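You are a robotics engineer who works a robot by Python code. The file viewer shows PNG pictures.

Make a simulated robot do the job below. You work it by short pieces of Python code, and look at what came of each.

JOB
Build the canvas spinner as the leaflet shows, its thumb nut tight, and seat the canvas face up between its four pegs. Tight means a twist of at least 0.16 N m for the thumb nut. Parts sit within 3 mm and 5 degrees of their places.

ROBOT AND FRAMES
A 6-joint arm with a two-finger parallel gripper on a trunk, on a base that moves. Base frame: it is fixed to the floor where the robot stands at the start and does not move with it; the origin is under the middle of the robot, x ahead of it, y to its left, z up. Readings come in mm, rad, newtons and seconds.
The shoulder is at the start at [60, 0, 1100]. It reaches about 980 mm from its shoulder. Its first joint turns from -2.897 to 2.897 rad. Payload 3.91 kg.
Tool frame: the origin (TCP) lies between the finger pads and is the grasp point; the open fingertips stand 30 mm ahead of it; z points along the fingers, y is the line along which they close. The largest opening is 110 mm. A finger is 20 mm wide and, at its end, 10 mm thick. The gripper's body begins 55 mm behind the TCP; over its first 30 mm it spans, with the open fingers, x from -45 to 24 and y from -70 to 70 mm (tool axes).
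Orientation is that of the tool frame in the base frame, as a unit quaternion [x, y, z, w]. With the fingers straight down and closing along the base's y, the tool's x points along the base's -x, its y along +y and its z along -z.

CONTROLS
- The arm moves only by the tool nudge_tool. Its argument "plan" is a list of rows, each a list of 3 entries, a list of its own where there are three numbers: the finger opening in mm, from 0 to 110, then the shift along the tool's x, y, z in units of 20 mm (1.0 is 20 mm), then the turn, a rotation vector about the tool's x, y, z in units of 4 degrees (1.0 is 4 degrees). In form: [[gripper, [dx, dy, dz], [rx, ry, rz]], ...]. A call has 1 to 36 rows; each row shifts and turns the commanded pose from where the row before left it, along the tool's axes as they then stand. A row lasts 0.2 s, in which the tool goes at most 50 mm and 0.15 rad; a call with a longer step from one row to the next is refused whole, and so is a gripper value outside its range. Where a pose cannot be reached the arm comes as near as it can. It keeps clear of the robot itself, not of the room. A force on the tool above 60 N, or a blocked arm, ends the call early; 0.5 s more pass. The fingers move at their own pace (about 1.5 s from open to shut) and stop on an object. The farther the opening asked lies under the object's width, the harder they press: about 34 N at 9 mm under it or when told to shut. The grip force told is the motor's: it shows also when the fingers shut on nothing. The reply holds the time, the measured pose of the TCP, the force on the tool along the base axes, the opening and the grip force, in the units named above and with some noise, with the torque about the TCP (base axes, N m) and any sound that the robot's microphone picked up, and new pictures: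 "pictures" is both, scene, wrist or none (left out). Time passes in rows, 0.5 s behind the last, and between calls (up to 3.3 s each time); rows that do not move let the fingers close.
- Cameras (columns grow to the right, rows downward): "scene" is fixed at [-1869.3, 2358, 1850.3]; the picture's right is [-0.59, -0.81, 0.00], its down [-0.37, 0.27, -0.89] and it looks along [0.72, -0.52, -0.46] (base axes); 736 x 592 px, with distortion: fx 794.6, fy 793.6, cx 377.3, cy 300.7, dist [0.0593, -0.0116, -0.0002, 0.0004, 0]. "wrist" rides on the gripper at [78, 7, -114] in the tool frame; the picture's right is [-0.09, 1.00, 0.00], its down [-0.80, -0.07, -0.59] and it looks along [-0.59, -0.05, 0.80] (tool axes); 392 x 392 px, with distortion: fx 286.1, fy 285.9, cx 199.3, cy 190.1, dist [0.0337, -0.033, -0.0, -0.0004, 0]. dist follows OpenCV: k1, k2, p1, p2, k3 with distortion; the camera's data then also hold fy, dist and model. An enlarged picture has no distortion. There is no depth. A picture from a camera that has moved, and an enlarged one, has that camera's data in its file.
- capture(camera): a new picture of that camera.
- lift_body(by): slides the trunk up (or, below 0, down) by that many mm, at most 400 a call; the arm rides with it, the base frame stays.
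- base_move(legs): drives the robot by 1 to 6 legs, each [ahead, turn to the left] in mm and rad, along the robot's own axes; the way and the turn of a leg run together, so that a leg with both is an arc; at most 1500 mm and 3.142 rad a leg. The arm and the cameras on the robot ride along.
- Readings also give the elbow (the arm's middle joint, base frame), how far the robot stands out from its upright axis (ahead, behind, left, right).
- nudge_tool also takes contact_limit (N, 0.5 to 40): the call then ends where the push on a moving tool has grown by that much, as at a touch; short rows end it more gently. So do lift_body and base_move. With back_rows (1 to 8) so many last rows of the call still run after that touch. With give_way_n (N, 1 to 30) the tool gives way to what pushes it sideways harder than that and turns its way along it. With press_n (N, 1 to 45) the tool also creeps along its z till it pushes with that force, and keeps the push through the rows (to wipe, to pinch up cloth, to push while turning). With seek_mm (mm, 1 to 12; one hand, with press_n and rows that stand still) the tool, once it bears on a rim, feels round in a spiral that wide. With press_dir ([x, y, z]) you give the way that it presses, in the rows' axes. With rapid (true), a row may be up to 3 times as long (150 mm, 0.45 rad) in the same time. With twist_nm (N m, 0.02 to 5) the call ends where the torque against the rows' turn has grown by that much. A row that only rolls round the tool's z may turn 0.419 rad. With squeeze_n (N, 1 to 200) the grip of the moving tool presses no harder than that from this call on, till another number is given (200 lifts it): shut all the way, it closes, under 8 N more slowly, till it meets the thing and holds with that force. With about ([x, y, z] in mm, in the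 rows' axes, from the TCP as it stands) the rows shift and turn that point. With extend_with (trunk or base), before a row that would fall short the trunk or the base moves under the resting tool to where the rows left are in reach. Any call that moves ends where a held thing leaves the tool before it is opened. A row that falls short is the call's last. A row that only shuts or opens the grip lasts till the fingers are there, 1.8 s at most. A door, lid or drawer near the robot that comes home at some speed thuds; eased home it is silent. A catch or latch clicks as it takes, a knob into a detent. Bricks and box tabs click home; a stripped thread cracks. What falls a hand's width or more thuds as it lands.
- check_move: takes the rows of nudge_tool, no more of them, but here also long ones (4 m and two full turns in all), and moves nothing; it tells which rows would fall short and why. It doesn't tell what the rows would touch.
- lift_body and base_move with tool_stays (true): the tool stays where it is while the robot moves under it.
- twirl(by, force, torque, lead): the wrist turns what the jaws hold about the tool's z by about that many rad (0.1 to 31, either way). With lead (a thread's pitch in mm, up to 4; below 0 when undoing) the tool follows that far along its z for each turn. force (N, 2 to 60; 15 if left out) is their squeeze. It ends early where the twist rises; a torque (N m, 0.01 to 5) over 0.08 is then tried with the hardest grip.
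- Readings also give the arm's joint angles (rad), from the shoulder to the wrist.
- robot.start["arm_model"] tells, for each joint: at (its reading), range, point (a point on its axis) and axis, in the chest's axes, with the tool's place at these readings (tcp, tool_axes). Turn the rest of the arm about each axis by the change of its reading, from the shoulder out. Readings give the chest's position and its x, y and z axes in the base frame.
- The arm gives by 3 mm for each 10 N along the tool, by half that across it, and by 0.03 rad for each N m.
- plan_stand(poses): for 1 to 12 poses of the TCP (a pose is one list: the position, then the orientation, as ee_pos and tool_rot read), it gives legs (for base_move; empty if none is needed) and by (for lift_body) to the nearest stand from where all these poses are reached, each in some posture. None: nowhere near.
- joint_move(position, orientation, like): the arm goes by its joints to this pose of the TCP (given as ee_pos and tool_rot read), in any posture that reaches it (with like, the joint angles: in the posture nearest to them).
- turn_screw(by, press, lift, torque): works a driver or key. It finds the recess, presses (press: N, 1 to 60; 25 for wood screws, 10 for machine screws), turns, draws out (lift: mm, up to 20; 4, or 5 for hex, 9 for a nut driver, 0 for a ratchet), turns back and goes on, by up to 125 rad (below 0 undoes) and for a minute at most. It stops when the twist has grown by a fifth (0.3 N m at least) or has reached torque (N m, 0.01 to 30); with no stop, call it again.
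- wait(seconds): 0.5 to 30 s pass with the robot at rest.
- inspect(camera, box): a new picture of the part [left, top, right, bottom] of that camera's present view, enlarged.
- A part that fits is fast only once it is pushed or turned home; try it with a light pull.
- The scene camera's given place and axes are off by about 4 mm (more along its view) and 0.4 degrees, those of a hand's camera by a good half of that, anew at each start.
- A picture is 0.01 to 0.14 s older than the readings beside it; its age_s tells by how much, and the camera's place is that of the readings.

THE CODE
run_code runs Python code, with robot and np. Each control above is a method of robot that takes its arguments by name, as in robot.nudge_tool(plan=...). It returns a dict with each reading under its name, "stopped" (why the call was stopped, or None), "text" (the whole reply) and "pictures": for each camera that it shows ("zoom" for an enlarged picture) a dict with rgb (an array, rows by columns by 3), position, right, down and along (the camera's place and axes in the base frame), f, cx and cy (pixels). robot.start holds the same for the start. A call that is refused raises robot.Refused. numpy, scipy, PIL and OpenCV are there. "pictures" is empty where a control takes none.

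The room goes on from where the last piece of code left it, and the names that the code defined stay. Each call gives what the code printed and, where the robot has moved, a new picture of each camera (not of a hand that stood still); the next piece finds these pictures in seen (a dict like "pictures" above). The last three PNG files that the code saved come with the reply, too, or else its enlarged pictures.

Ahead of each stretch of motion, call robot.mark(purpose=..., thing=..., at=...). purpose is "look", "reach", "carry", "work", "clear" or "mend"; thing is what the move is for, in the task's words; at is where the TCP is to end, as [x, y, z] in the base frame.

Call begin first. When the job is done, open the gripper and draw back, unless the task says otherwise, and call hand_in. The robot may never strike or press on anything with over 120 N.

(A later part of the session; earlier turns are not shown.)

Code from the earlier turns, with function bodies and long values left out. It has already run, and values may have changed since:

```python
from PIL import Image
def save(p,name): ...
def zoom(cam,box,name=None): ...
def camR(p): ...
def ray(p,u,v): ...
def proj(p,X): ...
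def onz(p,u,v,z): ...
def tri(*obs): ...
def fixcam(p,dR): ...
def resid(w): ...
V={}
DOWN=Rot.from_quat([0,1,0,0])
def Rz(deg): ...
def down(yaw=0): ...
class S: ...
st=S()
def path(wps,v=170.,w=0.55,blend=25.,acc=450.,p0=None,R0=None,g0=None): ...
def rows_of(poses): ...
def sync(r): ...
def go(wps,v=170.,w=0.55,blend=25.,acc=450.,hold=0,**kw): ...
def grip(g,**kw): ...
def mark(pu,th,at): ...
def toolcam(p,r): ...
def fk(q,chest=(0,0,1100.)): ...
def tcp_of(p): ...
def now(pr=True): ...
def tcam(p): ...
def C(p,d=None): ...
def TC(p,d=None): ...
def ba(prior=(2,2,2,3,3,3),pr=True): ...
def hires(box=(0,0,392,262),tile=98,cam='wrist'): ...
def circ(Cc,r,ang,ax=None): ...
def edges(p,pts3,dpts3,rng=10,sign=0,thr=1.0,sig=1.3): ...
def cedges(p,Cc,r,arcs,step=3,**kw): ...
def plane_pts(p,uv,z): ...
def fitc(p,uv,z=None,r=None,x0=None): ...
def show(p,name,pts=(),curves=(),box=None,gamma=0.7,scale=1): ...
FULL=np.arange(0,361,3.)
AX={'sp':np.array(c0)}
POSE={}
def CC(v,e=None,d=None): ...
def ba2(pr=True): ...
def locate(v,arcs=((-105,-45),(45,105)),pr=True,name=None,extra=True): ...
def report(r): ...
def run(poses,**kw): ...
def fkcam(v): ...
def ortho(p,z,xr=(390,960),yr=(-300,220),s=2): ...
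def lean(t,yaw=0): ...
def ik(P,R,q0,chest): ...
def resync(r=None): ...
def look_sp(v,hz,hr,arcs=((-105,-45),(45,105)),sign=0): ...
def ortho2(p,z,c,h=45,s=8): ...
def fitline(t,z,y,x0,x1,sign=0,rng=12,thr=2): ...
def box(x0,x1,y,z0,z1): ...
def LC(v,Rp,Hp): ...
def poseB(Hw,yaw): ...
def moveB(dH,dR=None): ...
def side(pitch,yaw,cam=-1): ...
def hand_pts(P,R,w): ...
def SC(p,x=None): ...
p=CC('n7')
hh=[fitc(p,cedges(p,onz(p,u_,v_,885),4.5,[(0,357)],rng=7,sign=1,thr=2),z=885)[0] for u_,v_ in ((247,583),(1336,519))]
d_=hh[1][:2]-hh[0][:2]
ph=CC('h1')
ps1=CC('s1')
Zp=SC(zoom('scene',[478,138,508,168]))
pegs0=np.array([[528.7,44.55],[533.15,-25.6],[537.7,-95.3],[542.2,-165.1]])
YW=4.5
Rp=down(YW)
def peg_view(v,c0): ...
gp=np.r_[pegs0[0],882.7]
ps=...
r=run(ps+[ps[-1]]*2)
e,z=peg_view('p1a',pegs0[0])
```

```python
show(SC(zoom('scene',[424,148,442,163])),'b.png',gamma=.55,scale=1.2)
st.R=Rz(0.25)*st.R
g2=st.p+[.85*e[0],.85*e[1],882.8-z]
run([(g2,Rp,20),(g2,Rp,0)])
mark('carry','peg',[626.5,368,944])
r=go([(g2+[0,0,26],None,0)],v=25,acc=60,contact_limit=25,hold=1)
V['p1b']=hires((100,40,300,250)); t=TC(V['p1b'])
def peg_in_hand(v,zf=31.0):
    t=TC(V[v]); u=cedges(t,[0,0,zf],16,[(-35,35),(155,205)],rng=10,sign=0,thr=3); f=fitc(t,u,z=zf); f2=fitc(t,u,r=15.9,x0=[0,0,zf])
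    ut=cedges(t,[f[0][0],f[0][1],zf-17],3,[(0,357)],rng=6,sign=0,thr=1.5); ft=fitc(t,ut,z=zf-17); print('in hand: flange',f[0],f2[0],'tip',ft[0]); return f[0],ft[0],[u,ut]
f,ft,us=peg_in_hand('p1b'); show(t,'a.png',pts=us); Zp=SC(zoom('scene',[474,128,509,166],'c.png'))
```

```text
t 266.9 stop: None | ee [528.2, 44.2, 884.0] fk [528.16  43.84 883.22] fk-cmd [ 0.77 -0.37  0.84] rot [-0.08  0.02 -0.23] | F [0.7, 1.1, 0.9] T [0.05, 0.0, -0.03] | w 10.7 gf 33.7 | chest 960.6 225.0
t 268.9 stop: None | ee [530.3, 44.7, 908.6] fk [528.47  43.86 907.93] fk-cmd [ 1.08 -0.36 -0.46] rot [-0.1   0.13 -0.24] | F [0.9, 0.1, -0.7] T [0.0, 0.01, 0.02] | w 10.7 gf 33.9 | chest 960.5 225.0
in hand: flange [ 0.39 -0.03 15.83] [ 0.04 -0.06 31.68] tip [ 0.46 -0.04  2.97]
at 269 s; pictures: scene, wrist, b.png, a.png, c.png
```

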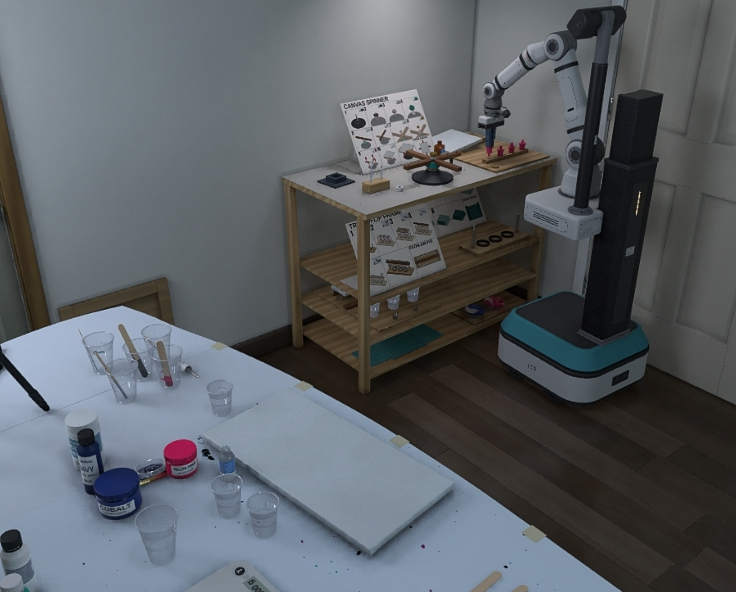

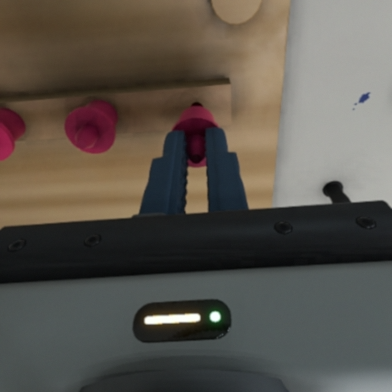

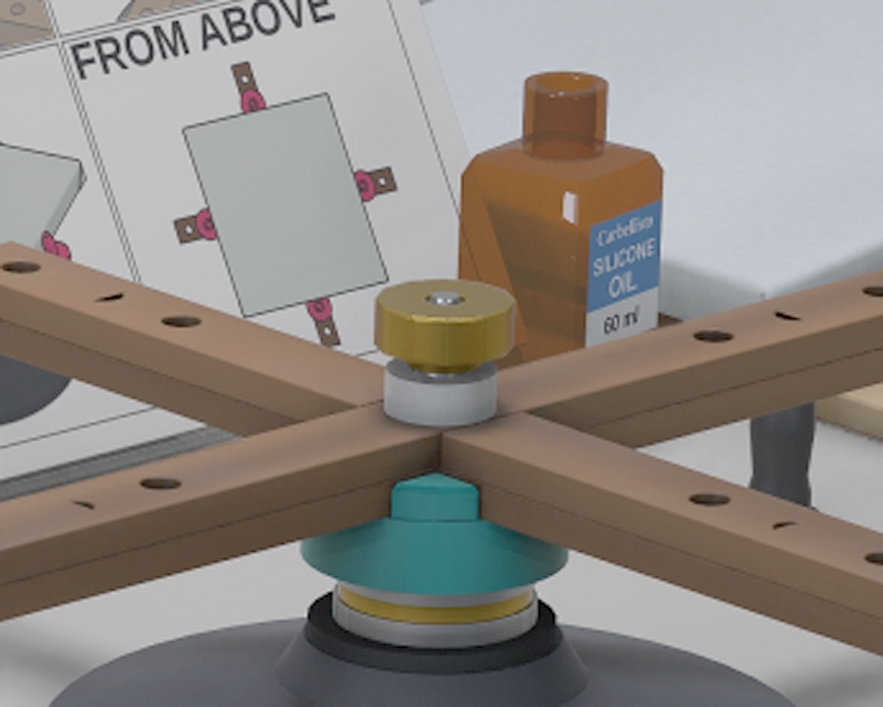

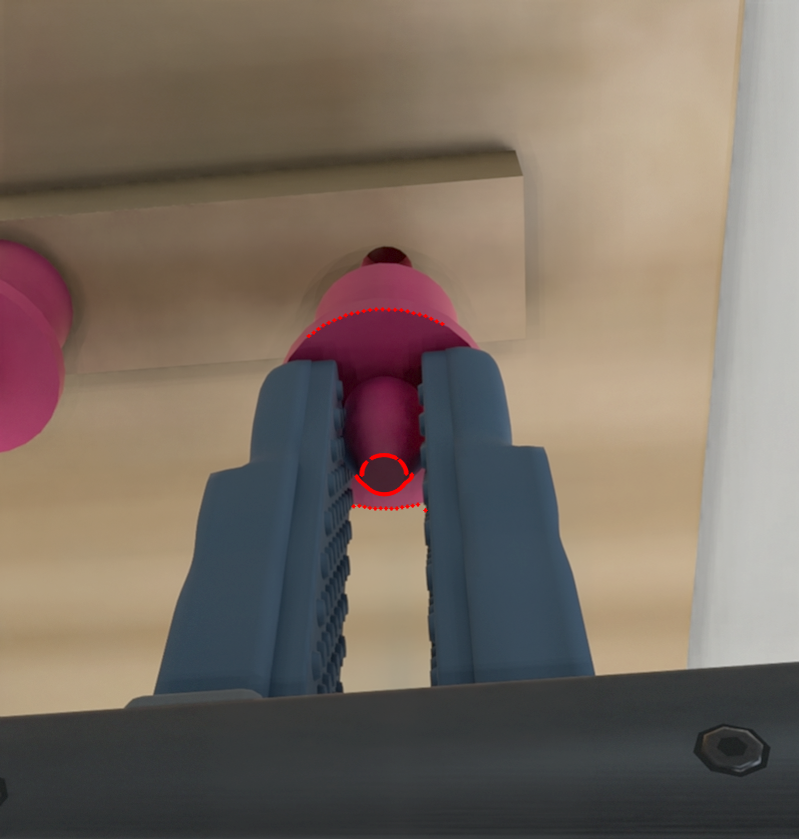

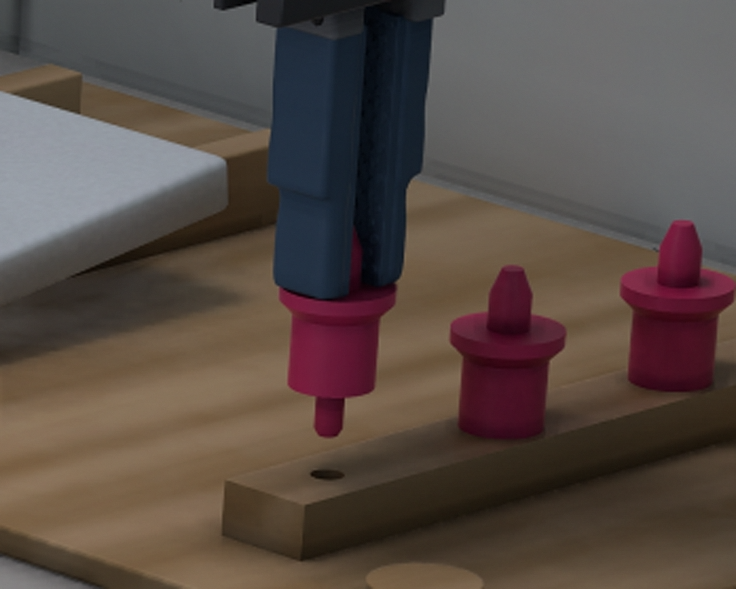

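```python
RH=106.3
def hole_w(k,r_=None): return np.r_[AX['sp']+(RH if r_ is None else r_)*Rz(YW+90*k).apply([1,0,0])[:2],885]
def hover(k,off):
    H=hole_w(k); return H-Rp.apply([off[0],off[1],0])+[0,0,77.5]
tg=hover(0,f); mark('carry','peg',tg-[0,0,18])
r=go([(st.p+[5,15,65],None,0),(tg+[-15,-60,35],None,0),(tg+[0,0,24],None,0),(tg,None,0)],v=160,acc=150,blend=28,hold=3)
V['p1c']=hires(); fkcam('p1c'); p=CC('p1c'); f,ft,us=peg_in_hand('p1c')
show(p,'a.png',curves=[circ(hole_w(0,r_),4.5,FULL) for r_ in (81.2,106.3,131.5)],box=(500,0,1100,800)); Zp=SC(zoom('scene',[395,128,435,168],'c.png'))
```

```text
t 273.4 stop: None | ee [629.1, 368.7, 964.0] fk [627.66 368.22 963.09] fk-cmd [0.92 0.11 0.59] rot [-0.2   0.1  -0.17] | F [0.4, 0.3, -0.1] T [0.02, 0.02, -0.01] | w 10.7 gf 34.3 | chest 960.5 225.0
    {'mean force': [0.06, -0.22, -0.45]}
in hand: flange [ 0.39 -0.11 15.83] [ 0.07 -0.14 31.6 ] tip [ 0.4  -0.02  2.98]
at 273 s; pictures: scene, wrist, a.png, c.png
```

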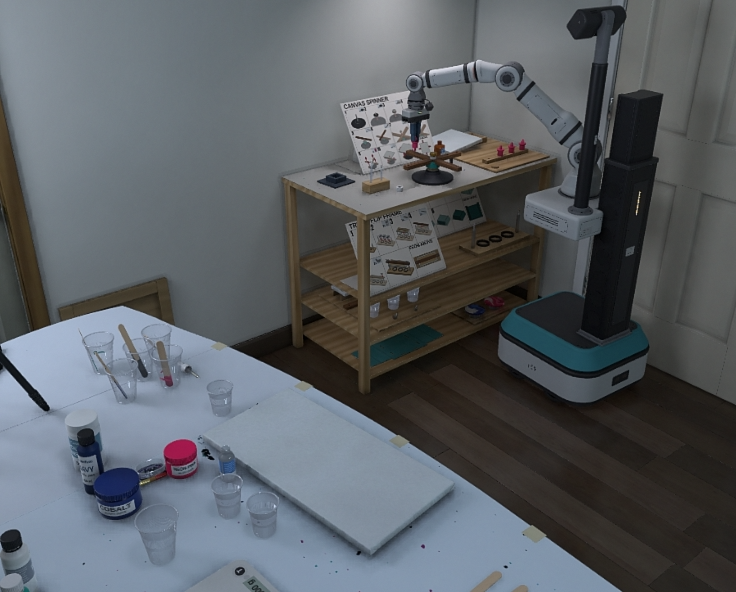

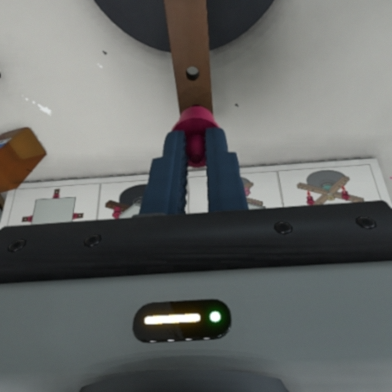

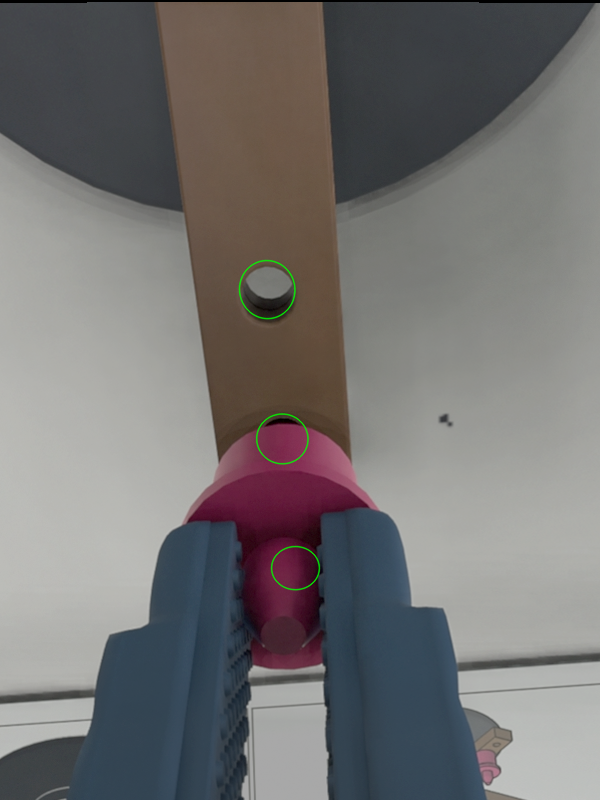

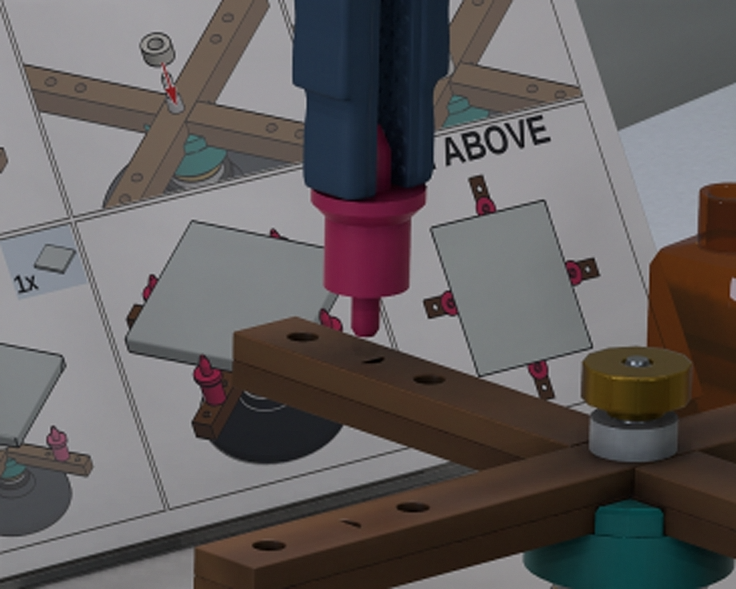

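```python
def peg_err(v,k,rs,f):
    p=CC(v); P,R=tcp_of(V[v]); P=P+POSE[v][:3]; pin=P+R.apply([f[0],f[1],73.3]); est=[]
    for r_ in rs:
        h=fitc(p,cedges(p,hole_w(k,r_),4.5,[(0,357)],rng=11,sign=1,thr=2),z=885); h=fitc(p,cedges(p,np.r_[h[0][:2],885],4.5,[(0,357)],rng=3,sign=0,thr=1),z=885)
        est.append(h[0][:2]+(RH-r_)*Rz(YW+90*k).apply([1,0,0])[:2]); print('hole',r_,h,'model',hole_w(k,r_)[:2])
    e=np.mean(est,0)-pin[:2]; print('pin',pin,'to hole',e); return e,pin[2]
e,zp=peg_err('p1c',0,[81.2],f)
tg=st.p+[.75*e[0],.75*e[1],0]
r=go([(tg+[0,0,-2],None,0),(tg+[0,0,-(zp-871)-1],None,0)],v=12,acc=40,blend=1,contact_limit=6)
Zp=SC(zoom('scene',[395,132,435,172],'c.png')); V['p1d']=hires(); show(V['p1d'],'a.png',box=(500,0,1100,800))
```

```text
hole 81.2 (array([602.24, 366.28,   4.39]), 0.045, 120) model [601.33 366.08]
pin [628.15 368.52 890.48] to hole [-0.89 -0.27]
t 275.8 stop: None | ee [629.3, 367.9, 943.7] fk [627.27 368.44 943.03] fk-cmd [1.19 0.53 1.01] rot [-0.08  0.12 -0.2 ] | F [-0.3, -0.1, 0.0] T [0.0, 0.02, -0.01] | w 10.7 gf 34.2 | chest 960.5 225.0
at 276 s; pictures: scene, wrist, c.png, a.png
```

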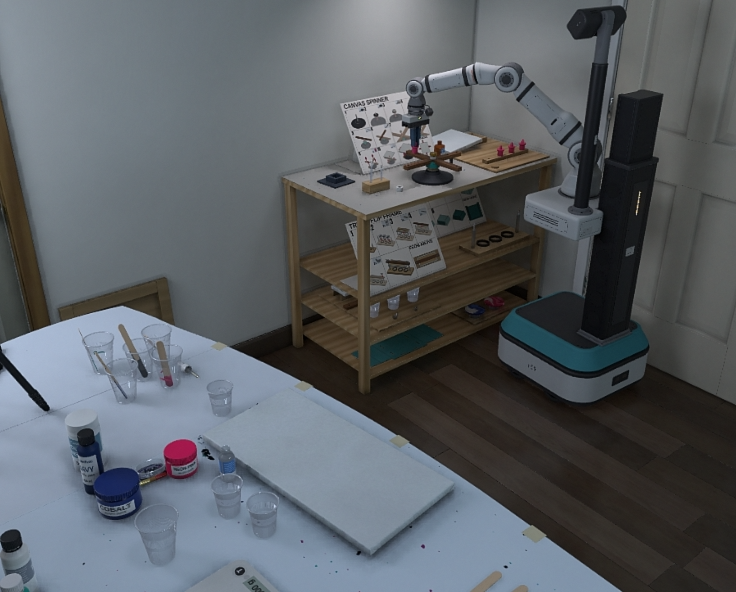

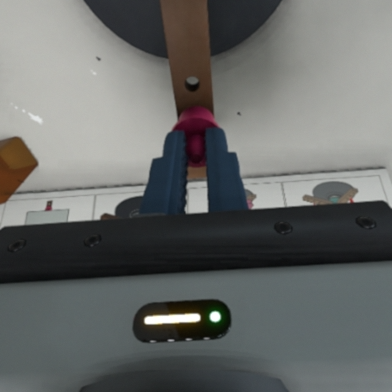

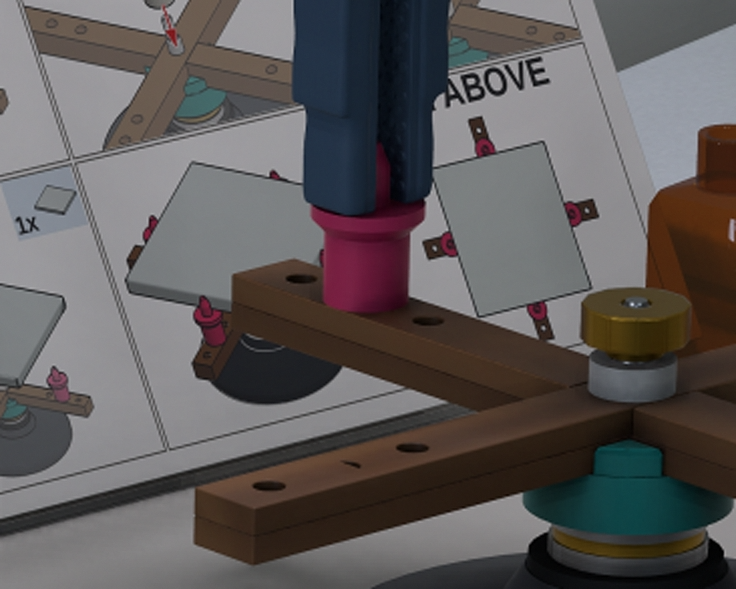

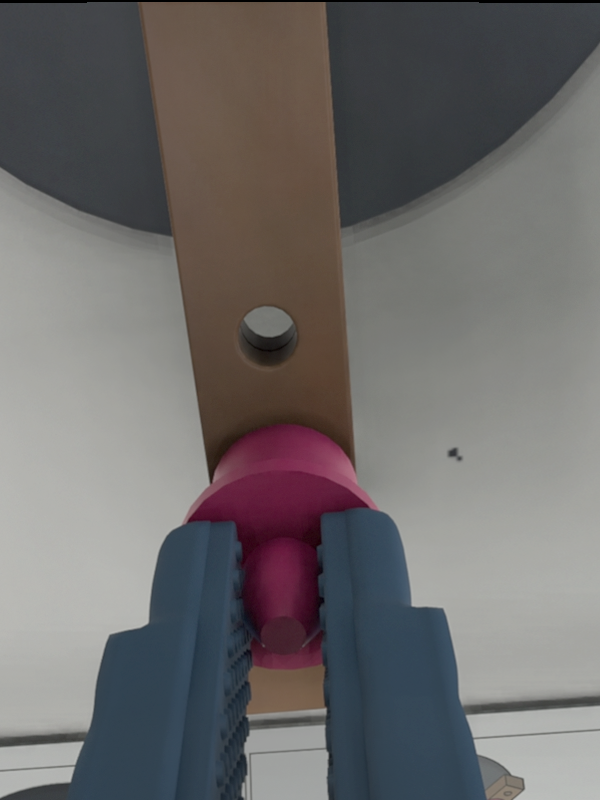

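```python
mark('work','peg',st.p+[0,0,-3])
r=go([(st.p+[0,0,-4],None,0)],v=6,acc=30,contact_limit=6,hold=2)
Zp2=SC(zoom('scene',[395,132,435,172])); Image.fromarray(np.vstack([Zp['rgb'][150:400],Zp2['rgb'][150:400]])).save('c.png')
```

```text
t 277.5 stop: None | ee [627.7, 367.5, 940.6] fk [626.85 367.7  939.01] fk-cmd [ 0.78 -0.21  0.98] rot [-0.17  0.06 -0.16] | F [-0.2, 0.0, 0.4] T [-0.02, 0.04, -0.01] | w 10.7 gf 34.2 | chest 960.5 225.0
    {'mean force': [0.01, 0.18, 0.93]}
at 278 s; pictures: scene, wrist, c.png
```

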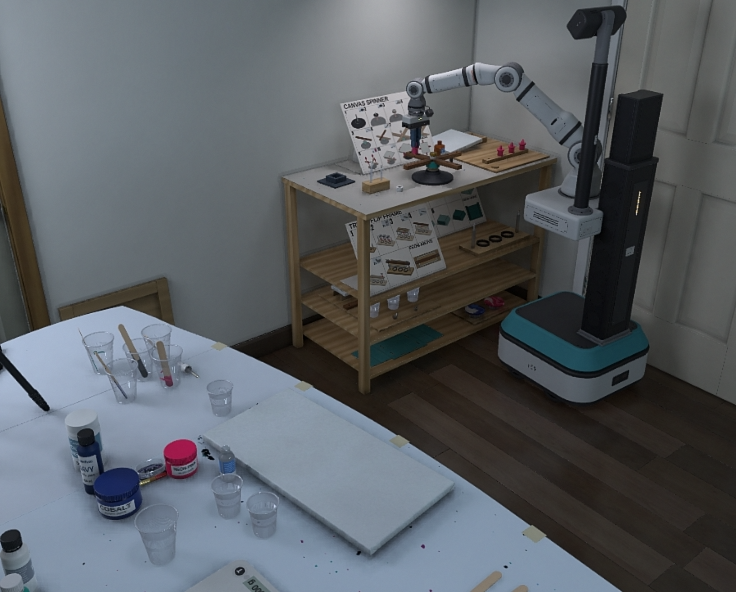

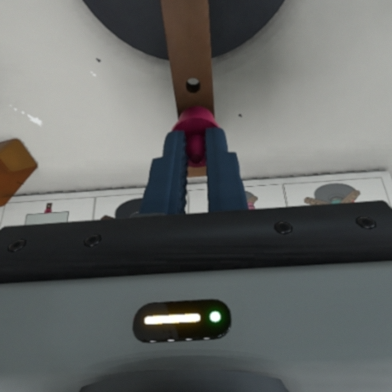

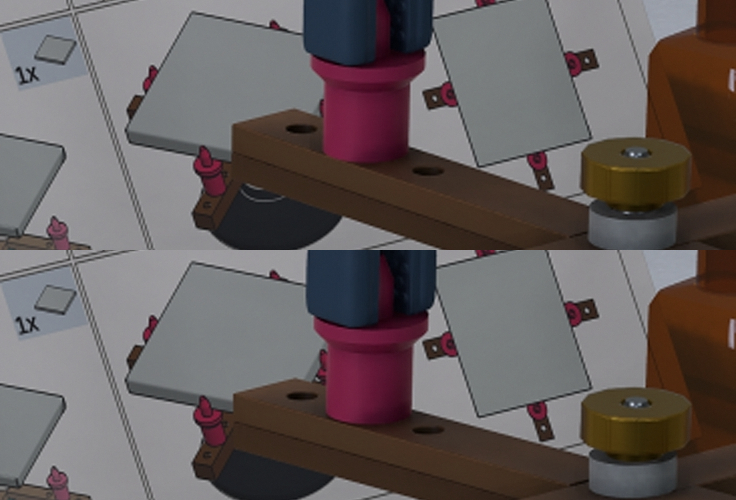

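```python
st.p=st.p+[0.9,0.1,0.8]
def to_peg(i,clear=42):
    gp=np.r_[pegs0[i],882.7]
    mark('clear','peg',st.p+[0,0,clear])
    a=st.p+[0,0,st.lift]
    run([(a,Rp,0),(a,Rp,0),(a,Rp,26)]) if st.lift else grip(26)
    mark('reach','peg',gp)
    mid=st.p+(np.r_[gp[:2],st.p[2]]-st.p)*0.15+[0,0,clear+8]
    r=go([(st.p+[0,0,clear],None,26),(mid,Rp,26),(gp+[0,30,80],Rp,26),(gp+[0,0,40],Rp,26),(gp+[0,0,2.5],Rp,26)],blend=25,acc=200,hold=2)
    return peg_view('pg%d'%i,pegs0[i])
st.lift=4.0
e,z=to_peg(1); print(e,z); zoom('scene',[398,130,468,186],'c.png')
```

```text
t 278.6 stop: None | ee [627.7, 368.7, 943.0] fk [626.81 368.15 942.3 ] fk-cmd [-0.16  0.14 -0.52] rot [-0.14  0.21 -0.2 ] | F [0.5, -0.2, 0.1] T [-0.01, -0.02, -0.01] | w 25.5 gf 0.0 | chest 960.5 225.0
    {'mean force': [-0.09, 0.0, 0.08]}
t 283.1 stop: None | ee [533.1, -26.8, 886.1] fk [532.77 -26.95 885.43] fk-cmd [-0.38 -1.35  0.23] rot [-0.12  0.14 -0.19] | F [-0.2, -0.6, -0.4] T [-0.05, -0.02, 0.0] | w 25.5 gf 0.0 | chest 960.5 225.0
    {'mean force': [-0.15, -0.3, -0.28]}
flange (array([533.35, -25.77,  15.89]), 0.019, 49) tip [533.35 -25.76   2.99] tcp [533.57 -26.86 886.  ]
[-0.21  1.08] 886.0030060884121
at 283 s; pictures: scene, wrist, a.png, c.png
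```

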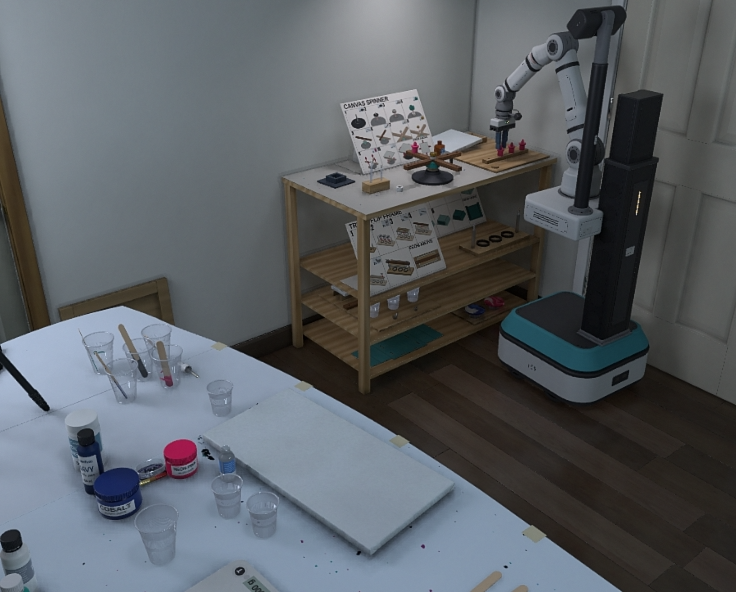

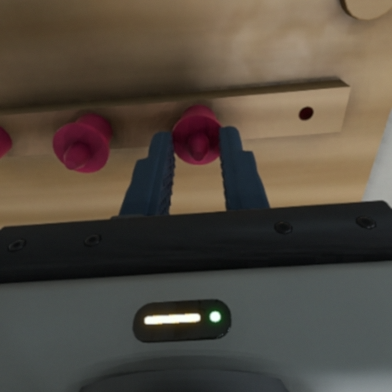

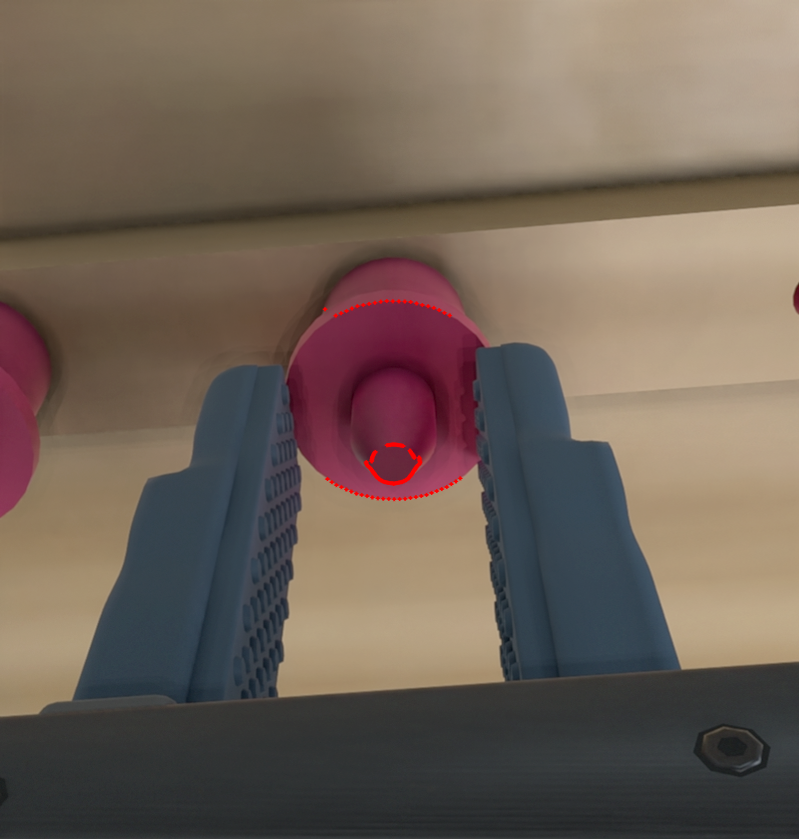

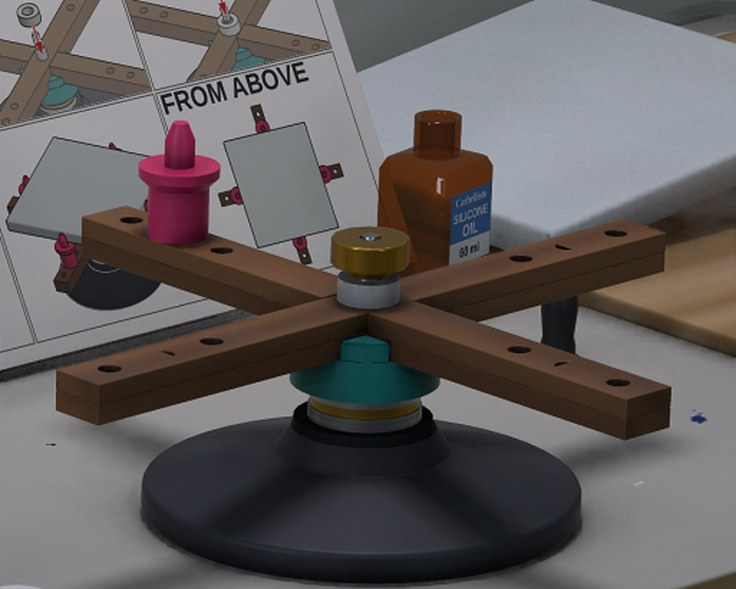

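```python
def carry_peg(e,z,k,via):
    g2=st.p+[.85*e[0],.85*e[1],882.8-z]
    run([(g2,Rp,20),(g2,Rp,0)])
    if not 9.5<st.last['width']<12.5: print('bad grip'); return None
    V['tmp']=hires((100,40,300,250)); f,ft,us=peg_in_hand('tmp')
    tg=hover(k,f); mark('carry','peg',tg-[0,0,18])
    ps=path([(g2+[0,0,22],None,0)],v=45,acc=90)[:-1]
    r=go([(g2+[0,0,45],None,0),(g2+[0,20,90],None,0),(tg+via,None,0),(tg+[0,0,24],None,0),(tg,None,0)],v=160,acc=110,blend=24,hold=3)
    v='ph%d'%k; V[v]=hires(); fkcam(v); p=CC(v); f,ft,us=peg_in_hand(v)
    show(p,'a.png',curves=[circ(hole_w(k,r_),4.5,FULL) for r_ in (81.2,106.3,131.5)],box=(400,0,1200,800))
    c_=proj(SC(robot.capture(camera='scene')['pictures']['scene']),hole_w(k))[0]; zoom('scene',[int(c_[0]-20),int(c_[1]-20),int(c_[0]+20),int(c_[1]+12)],'c.png')
    return f
f=carry_peg(e,z,2,np.array([10,-60,35]))
e,zp=peg_err('ph2',2,[131.4],f)
```

```text
t 284.0 stop: None | ee [534.3, -25.4, 882.7] fk [533.47 -25.89 883.06] fk-cmd [ 0.5  -1.21  1.06] rot [-0.08  0.14 -0.23] | F [0.6, 0.0, 1.1] T [0.03, -0.04, 0.01] | w 10.6 gf 34.0 | chest 960.5 225.0
in hand: flange [ 0.98 -0.   15.84] [ 0.72 -0.03 31.52] tip [ 1.09 -0.06  2.98]
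t 289.3 stop: None | ee [416.1, 350.6, 962.9] fk [415.63 350.41 962.58] fk-cmd [ 0.25 -1.04  0.08] rot [-0.14  0.14 -0.14] | F [0.4, 0.0, 0.6] T [-0.02, 0.04, 0.0] | w 10.6 gf 34.0 | chest 960.5 225.0
    {'mean force': [0.08, -0.16, -0.3]}
in hand: flange [ 0.92 -0.04 15.85] [ 0.68 -0.07 31.48] tip [ 0.99 -0.03  2.98]
hole 131.4 (array([388.79, 349.02,   4.37]), 0.107, 37) model [389.38 349.4 ]
pin [414.77 350.34 889.31] to hole [-0.96  0.65]
at 289 s; pictures: scene, wrist, a.png, c.png
```

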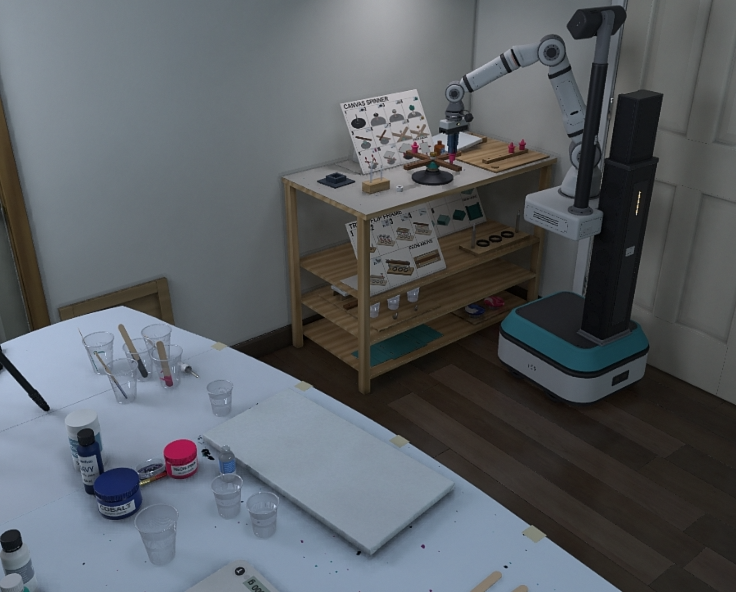

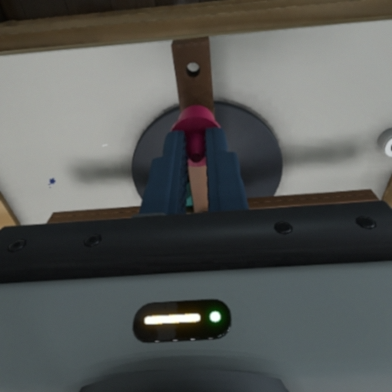

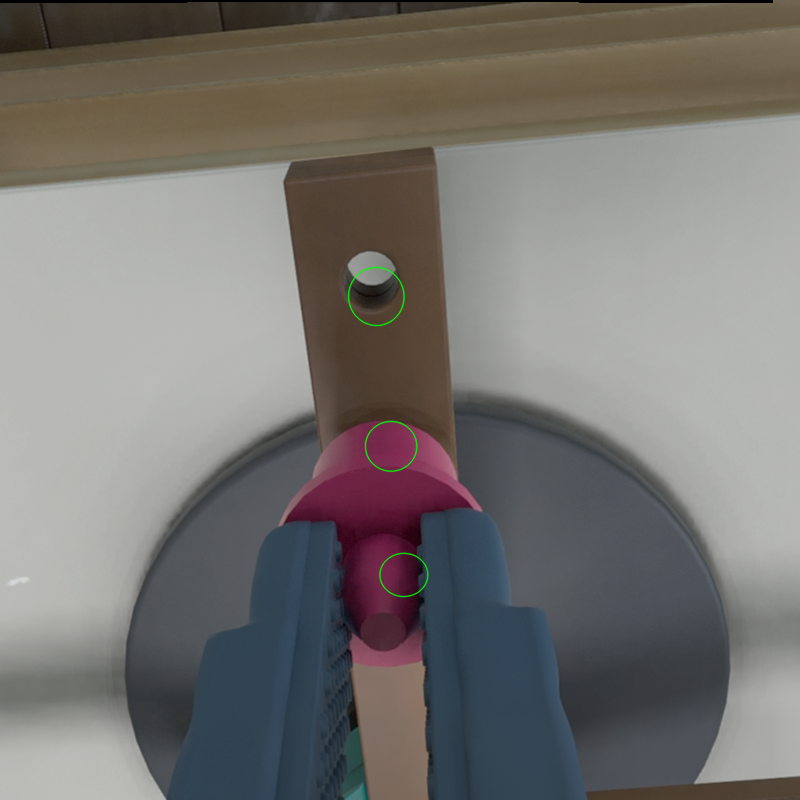

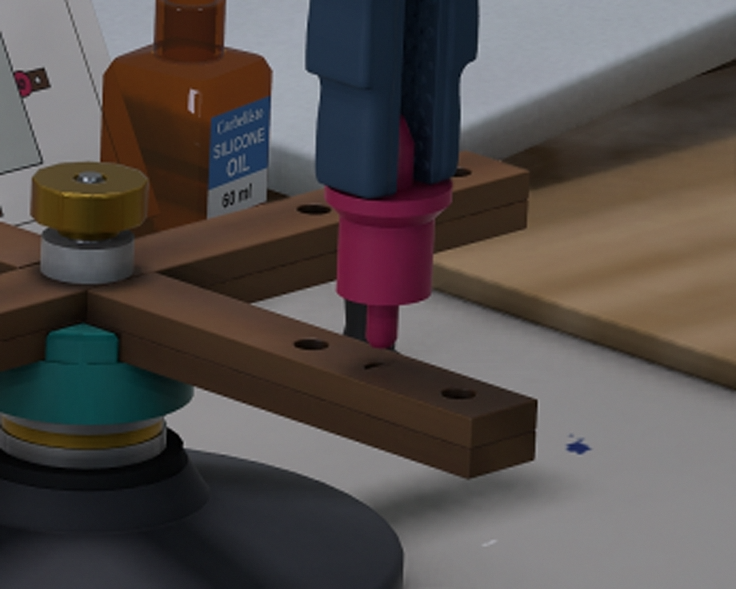

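```python
def fit_hole(p,u_,v_,z=884.7):
    c_=onz(p,u_,v_,z); h=fitc(p,cedges(p,c_,4.5,[(0,357)],rng=4,sign=0,thr=.6),z=z,r=4.45,x0=c_); return h
p=CC('ph2'); h=fit_hole(p,770,285); print(h, np.linalg.norm(h[0][:2]-AX['sp']))
P,R=tcp_of(V['ph2']); P=P+POSE['ph2'][:3]; pin=P+R.apply([f[0],f[1],73.3]); e=h[0][:2]+26.0*Rz(YW).apply([1,0,0])[:2]-pin[:2]; print(e)
def put_peg(e,zp,k):
    tg=st.p+[.75*e[0],.75*e[1],0]
    r=go([(tg+[0,0,-2],None,0),(tg+[0,0,-(zp-870.5)-1],None,0)],v=12,acc=40,blend=1,contact_limit=3.5,hold=0)
    c_=proj(SC(robot.capture(camera='scene')['pictures']['scene']),hole_w(k))[0]; zoom('scene',[int(c_[0]-20),int(c_[1]-20),int(c_[0]+20),int(c_[1]+12)],'c.png')
if np.linalg.norm(e)<2.5: put_peg(e,pin[2],2)
```

```text
(array([387.12, 348.63,   4.42]), 0.06, 120) 133.7162971335676
[-1.73  0.34]
t 291.7 stop: None | ee [414.2, 352.5, 943.5] fk [415.32 351.99 942.43] fk-cmd [ 1.23  0.28 -0.27] rot [-0.11  0.25 -0.26] | F [-1.6, 0.1, 0.4] T [0.0, 0.04, 0.02] | w 10.6 gf 34.2 | chest 960.5 225.0
at 292 s; pictures: scene, wrist, c.png
```

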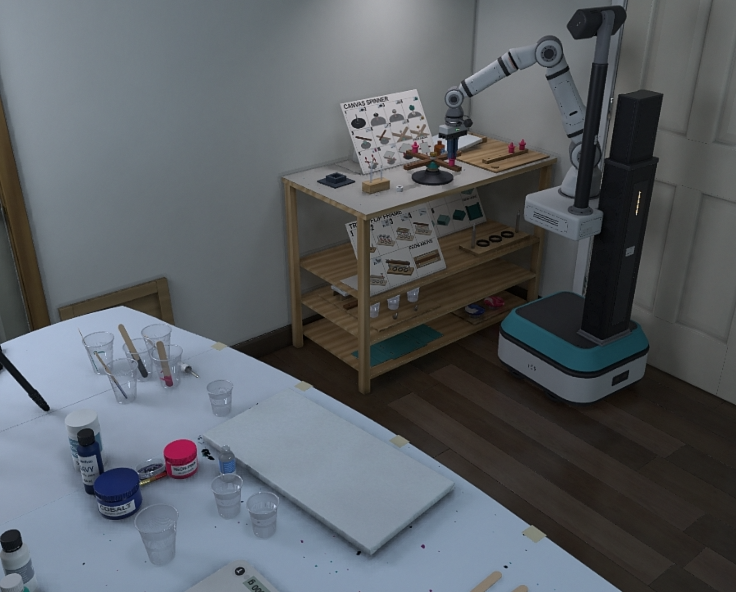

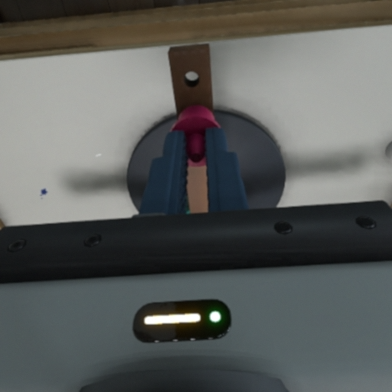

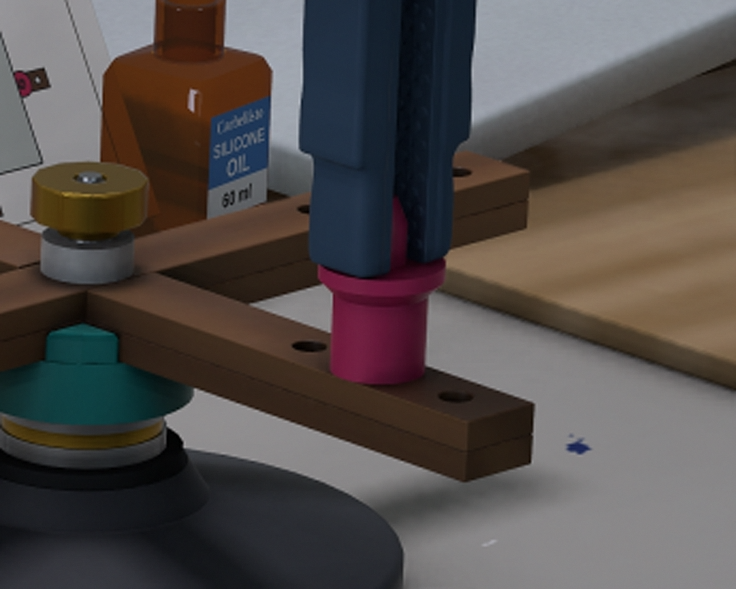

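```python
st.lift=0.6
e,z=to_peg(2); print(e,z)
if np.linalg.norm(e)<3:
    f=carry_peg(e,z,1,np.array([6,-190,42]))
```

```text
t 292.8 stop: None | ee [414.6, 350.9, 943.5] fk [414.8  350.99 943.44] fk-cmd [ 0.71 -0.71  0.15] rot [-0.14  0.14 -0.2 ] | F [-0.6, 0.4, 0.0] T [-0.02, 0.02, -0.01] | w 25.5 gf 0.0 | chest 960.5 225.0
    {'mean force': [-0.22, 0.08, -0.04]}
t 297.6 stop: None | ee [539.8, -94.6, 883.9] fk [537.96 -94.7  883.77] fk-cmd [ 0.26  0.6  -1.43] rot [-0.11 -0.13 -0.06] | F [0.5, -0.1, 0.9] T [-0.04, -0.02, -0.01] | w 25.5 gf 0.0 | chest 960.5 225.0
    {'mean force': [-0.02, 0.03, 0.39]}
flange (array([537.68, -95.68,  15.8 ]), 0.025, 49) tip [537.66 -95.64   2.98] tcp [538.59 -95.05 883.93]
[-0.91 -0.63] 883.9315020910626
t 298.3 stop: None | ee [538.7, -96.6, 883.2] fk [538.08 -95.72 882.99] fk-cmd [ 1.15  0.11 -1.08] rot [-0.13 -0.24 -0.12] | F [0.8, 0.2, -0.1] T [0.0, -0.01, -0.01] | w 10.8 gf 33.5 | chest 960.5 225.0
in hand: flange [ 0.62 -0.02 15.8 ] [ 0.16 -0.07 31.89] tip [ 0.62 -0.08  2.97]
t 304.6 stop: None | ee [513.3, 465.1, 961.6] fk [512.54 464.2  961.28] fk-cmd [-0.11 -1.55 -1.22] rot [-0.13 -0.1  -0.14] | F [-0.2, -0.7, 0.0] T [0.0, 0.0, 0.02] | w 10.8 gf 34.1 | chest 960.5 225.0
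    {'mean force': [-0.22, -0.12, 0.02]}
in hand: flange [ 0.55 -0.04 15.82] [ 0.15 -0.08 31.78] tip [ 0.55 -0.06  2.97]
at 305 s; pictures: scene, wrist, a.png, c.png
```

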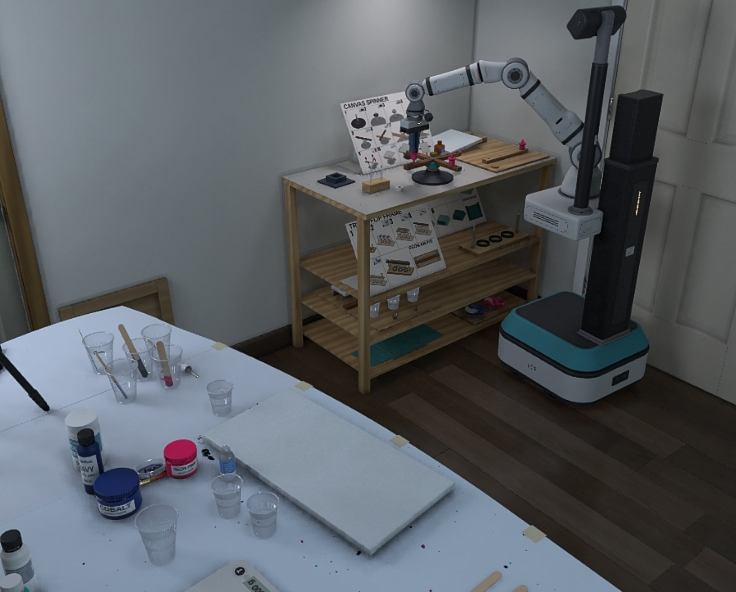

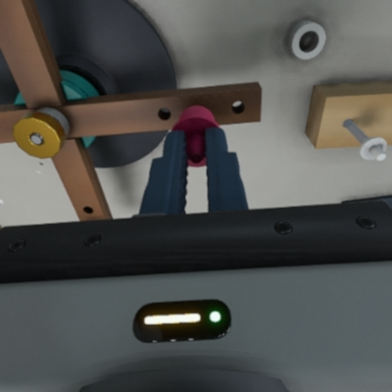

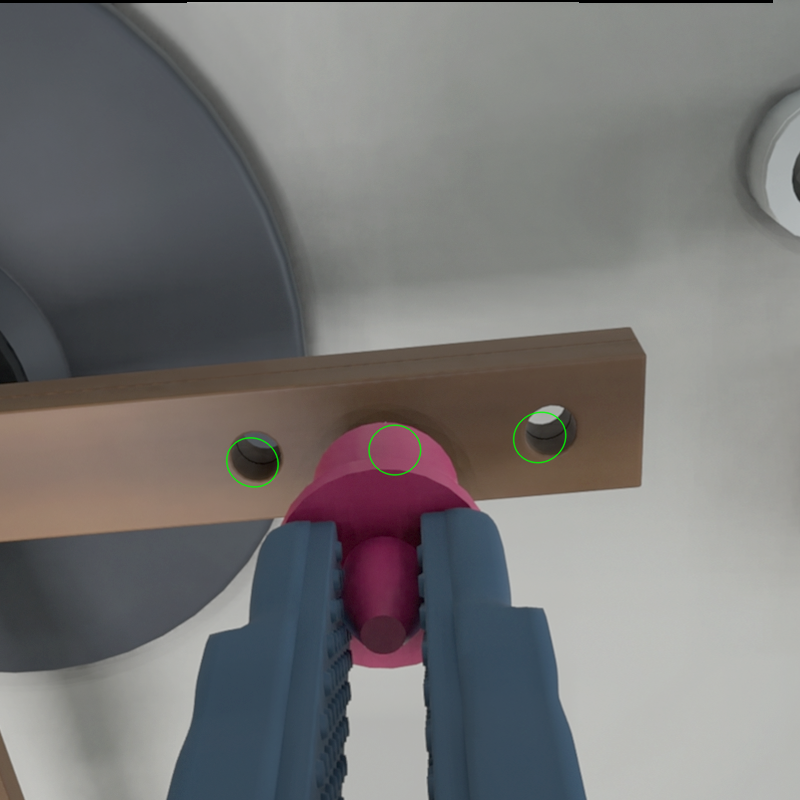

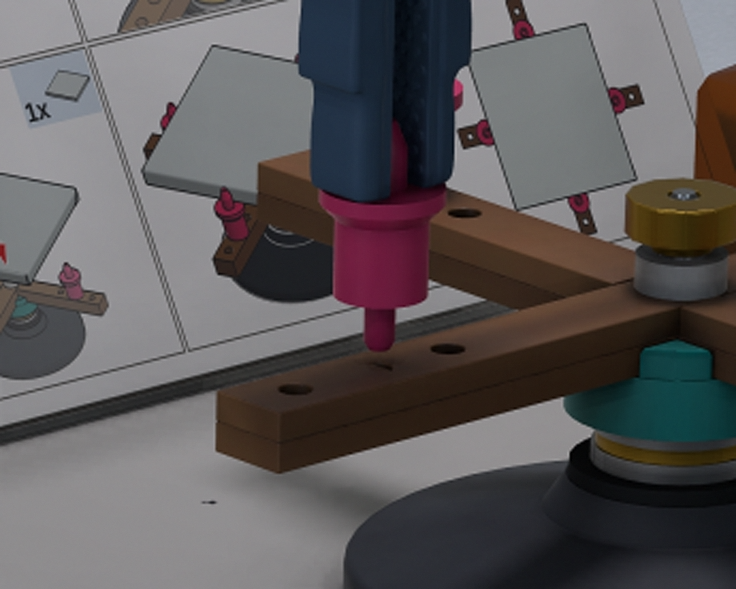

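```python
def side_err(v,uvi,uvo,f):
    p=CC(v); hi=fit_hole(p,*uvi); ho=fit_hole(p,*uvo); d=ho[0][:2]-hi[0][:2]; print(hi,ho,np.linalg.norm(d),np.degrees(np.arctan2(d[1],d[0])))
    P,R=tcp_of(V[v]); P=P+POSE[v][:3]; pin=P+R.apply([f[0]-.25,f[1],73.6]); e=hi[0][:2]+25.1*d/np.linalg.norm(d)-pin[:2]; print('to hole',e,pin); return e,pin[2]
e,zp=side_err('ph1',(656,457),(951,431),f)
if np.linalg.norm(e)<3.5: put_peg(e*1.1,zp,1)
```

```text
(array([513.03, 441.34,   4.64]), 0.193, 120) (array([508.99, 492.95,   4.46]), 0.048, 120) 51.76666172003734 94.47477202163648
to hole [-1.68  2.31] [512.75 464.06 887.91]
t 307.0 stop: None | ee [512.3, 465.4, 942.8] fk [511.49 466.31 944.8 ] fk-cmd [ 0.22 -1.35  0.72] rot [-0.12 -0.26 -0.1 ] | F [-0.5, 0.2, 0.0] T [-0.01, -0.01, -0.02] | w 10.8 gf 34.3 | chest 960.5 225.0
at 307 s; pictures: scene, wrist, c.png
```

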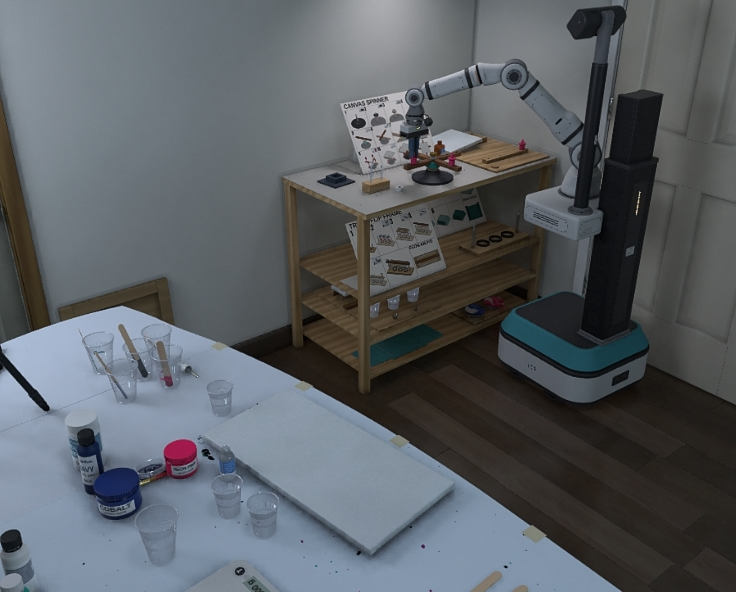

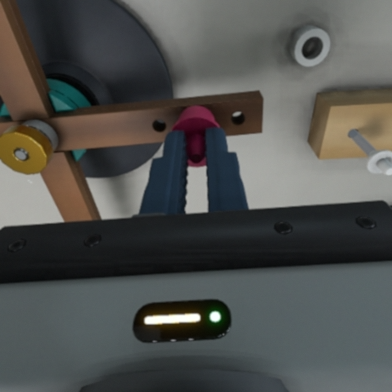

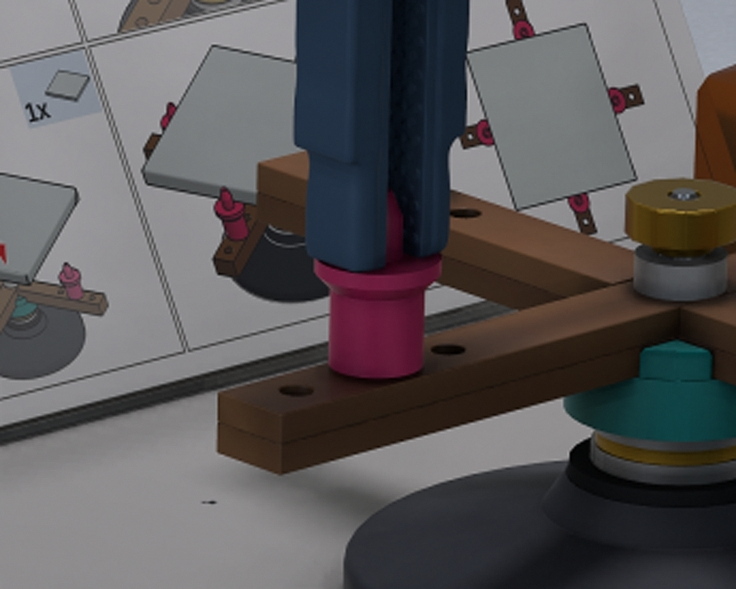

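```python
st.lift=0
e,z=to_peg(3); print(e,z)
if np.linalg.norm(e)<3:
    f=carry_peg(e,z,3,np.array([3,-70,30]))
```

```text
t 308.0 stop: None | ee [512.4, 465.6, 942.5] fk [511.21 466.57 944.8 ] fk-cmd [-0.05 -1.09  0.71] rot [-0.05 -0.18 -0.14] | F [0.1, 0.0, -0.7] T [0.0, -0.03, -0.02] | w 25.7 gf 0.0 | chest 960.5 225.0
    {'mean force': [-0.09, -0.07, 0.13]}
t 313.7 stop: None | ee [543.7, -166.0, 885.2] fk [ 543.8  -166.03  885.65] fk-cmd [ 1.6  -0.93  0.45] rot [-0.18 -0.28 -0.12] | F [-0.1, -0.1, -0.7] T [-0.01, -0.03, 0.02] | w 25.7 gf 0.1 | chest 960.5 225.0
    {'mean force': [-0.41, -0.26, -0.08]}
flange (array([ 543.33, -165.64,   15.93]), 0.031, 41) tip [ 543.35 -165.63    3.  ] tcp [ 543.84 -166.16  885.46]
[-0.51  0.52] 885.4560636128515
t 314.4 stop: None | ee [543.7, -164.5, 883.4] fk [ 542.24 -165.5   882.81] fk-cmd [ 0.48 -0.83  0.27] rot [-0.13 -0.11 -0.12] | F [0.6, -0.5, 2.7] T [0.04, 0.03, 0.0] | w 10.5 gf 33.8 | chest 960.6 225.0
in hand: flange [ 0.69 -0.04 15.84] [ 0.4  -0.07 31.56] tip [0.81 0.01 2.97]
t 319.9 stop: None | ee [529.7, 253.4, 961.2] fk [530.62 252.85 960.71] fk-cmd [ 1.22 -0.99 -1.79] rot [-0.09 -0.15 -0.23] | F [0.7, -0.2, -0.9] T [-0.03, 0.04, 0.0] | w 10.5 gf 33.9 | chest 960.5 225.0
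    {'mean force': [0.0, -0.32, -0.3]}
in hand: flange [ 0.64 -0.01 15.85] [ 0.42 -0.03 31.43] tip [ 0.69 -0.02  2.99]
at 320 s; pictures: scene, wrist, a.png, c.png
```

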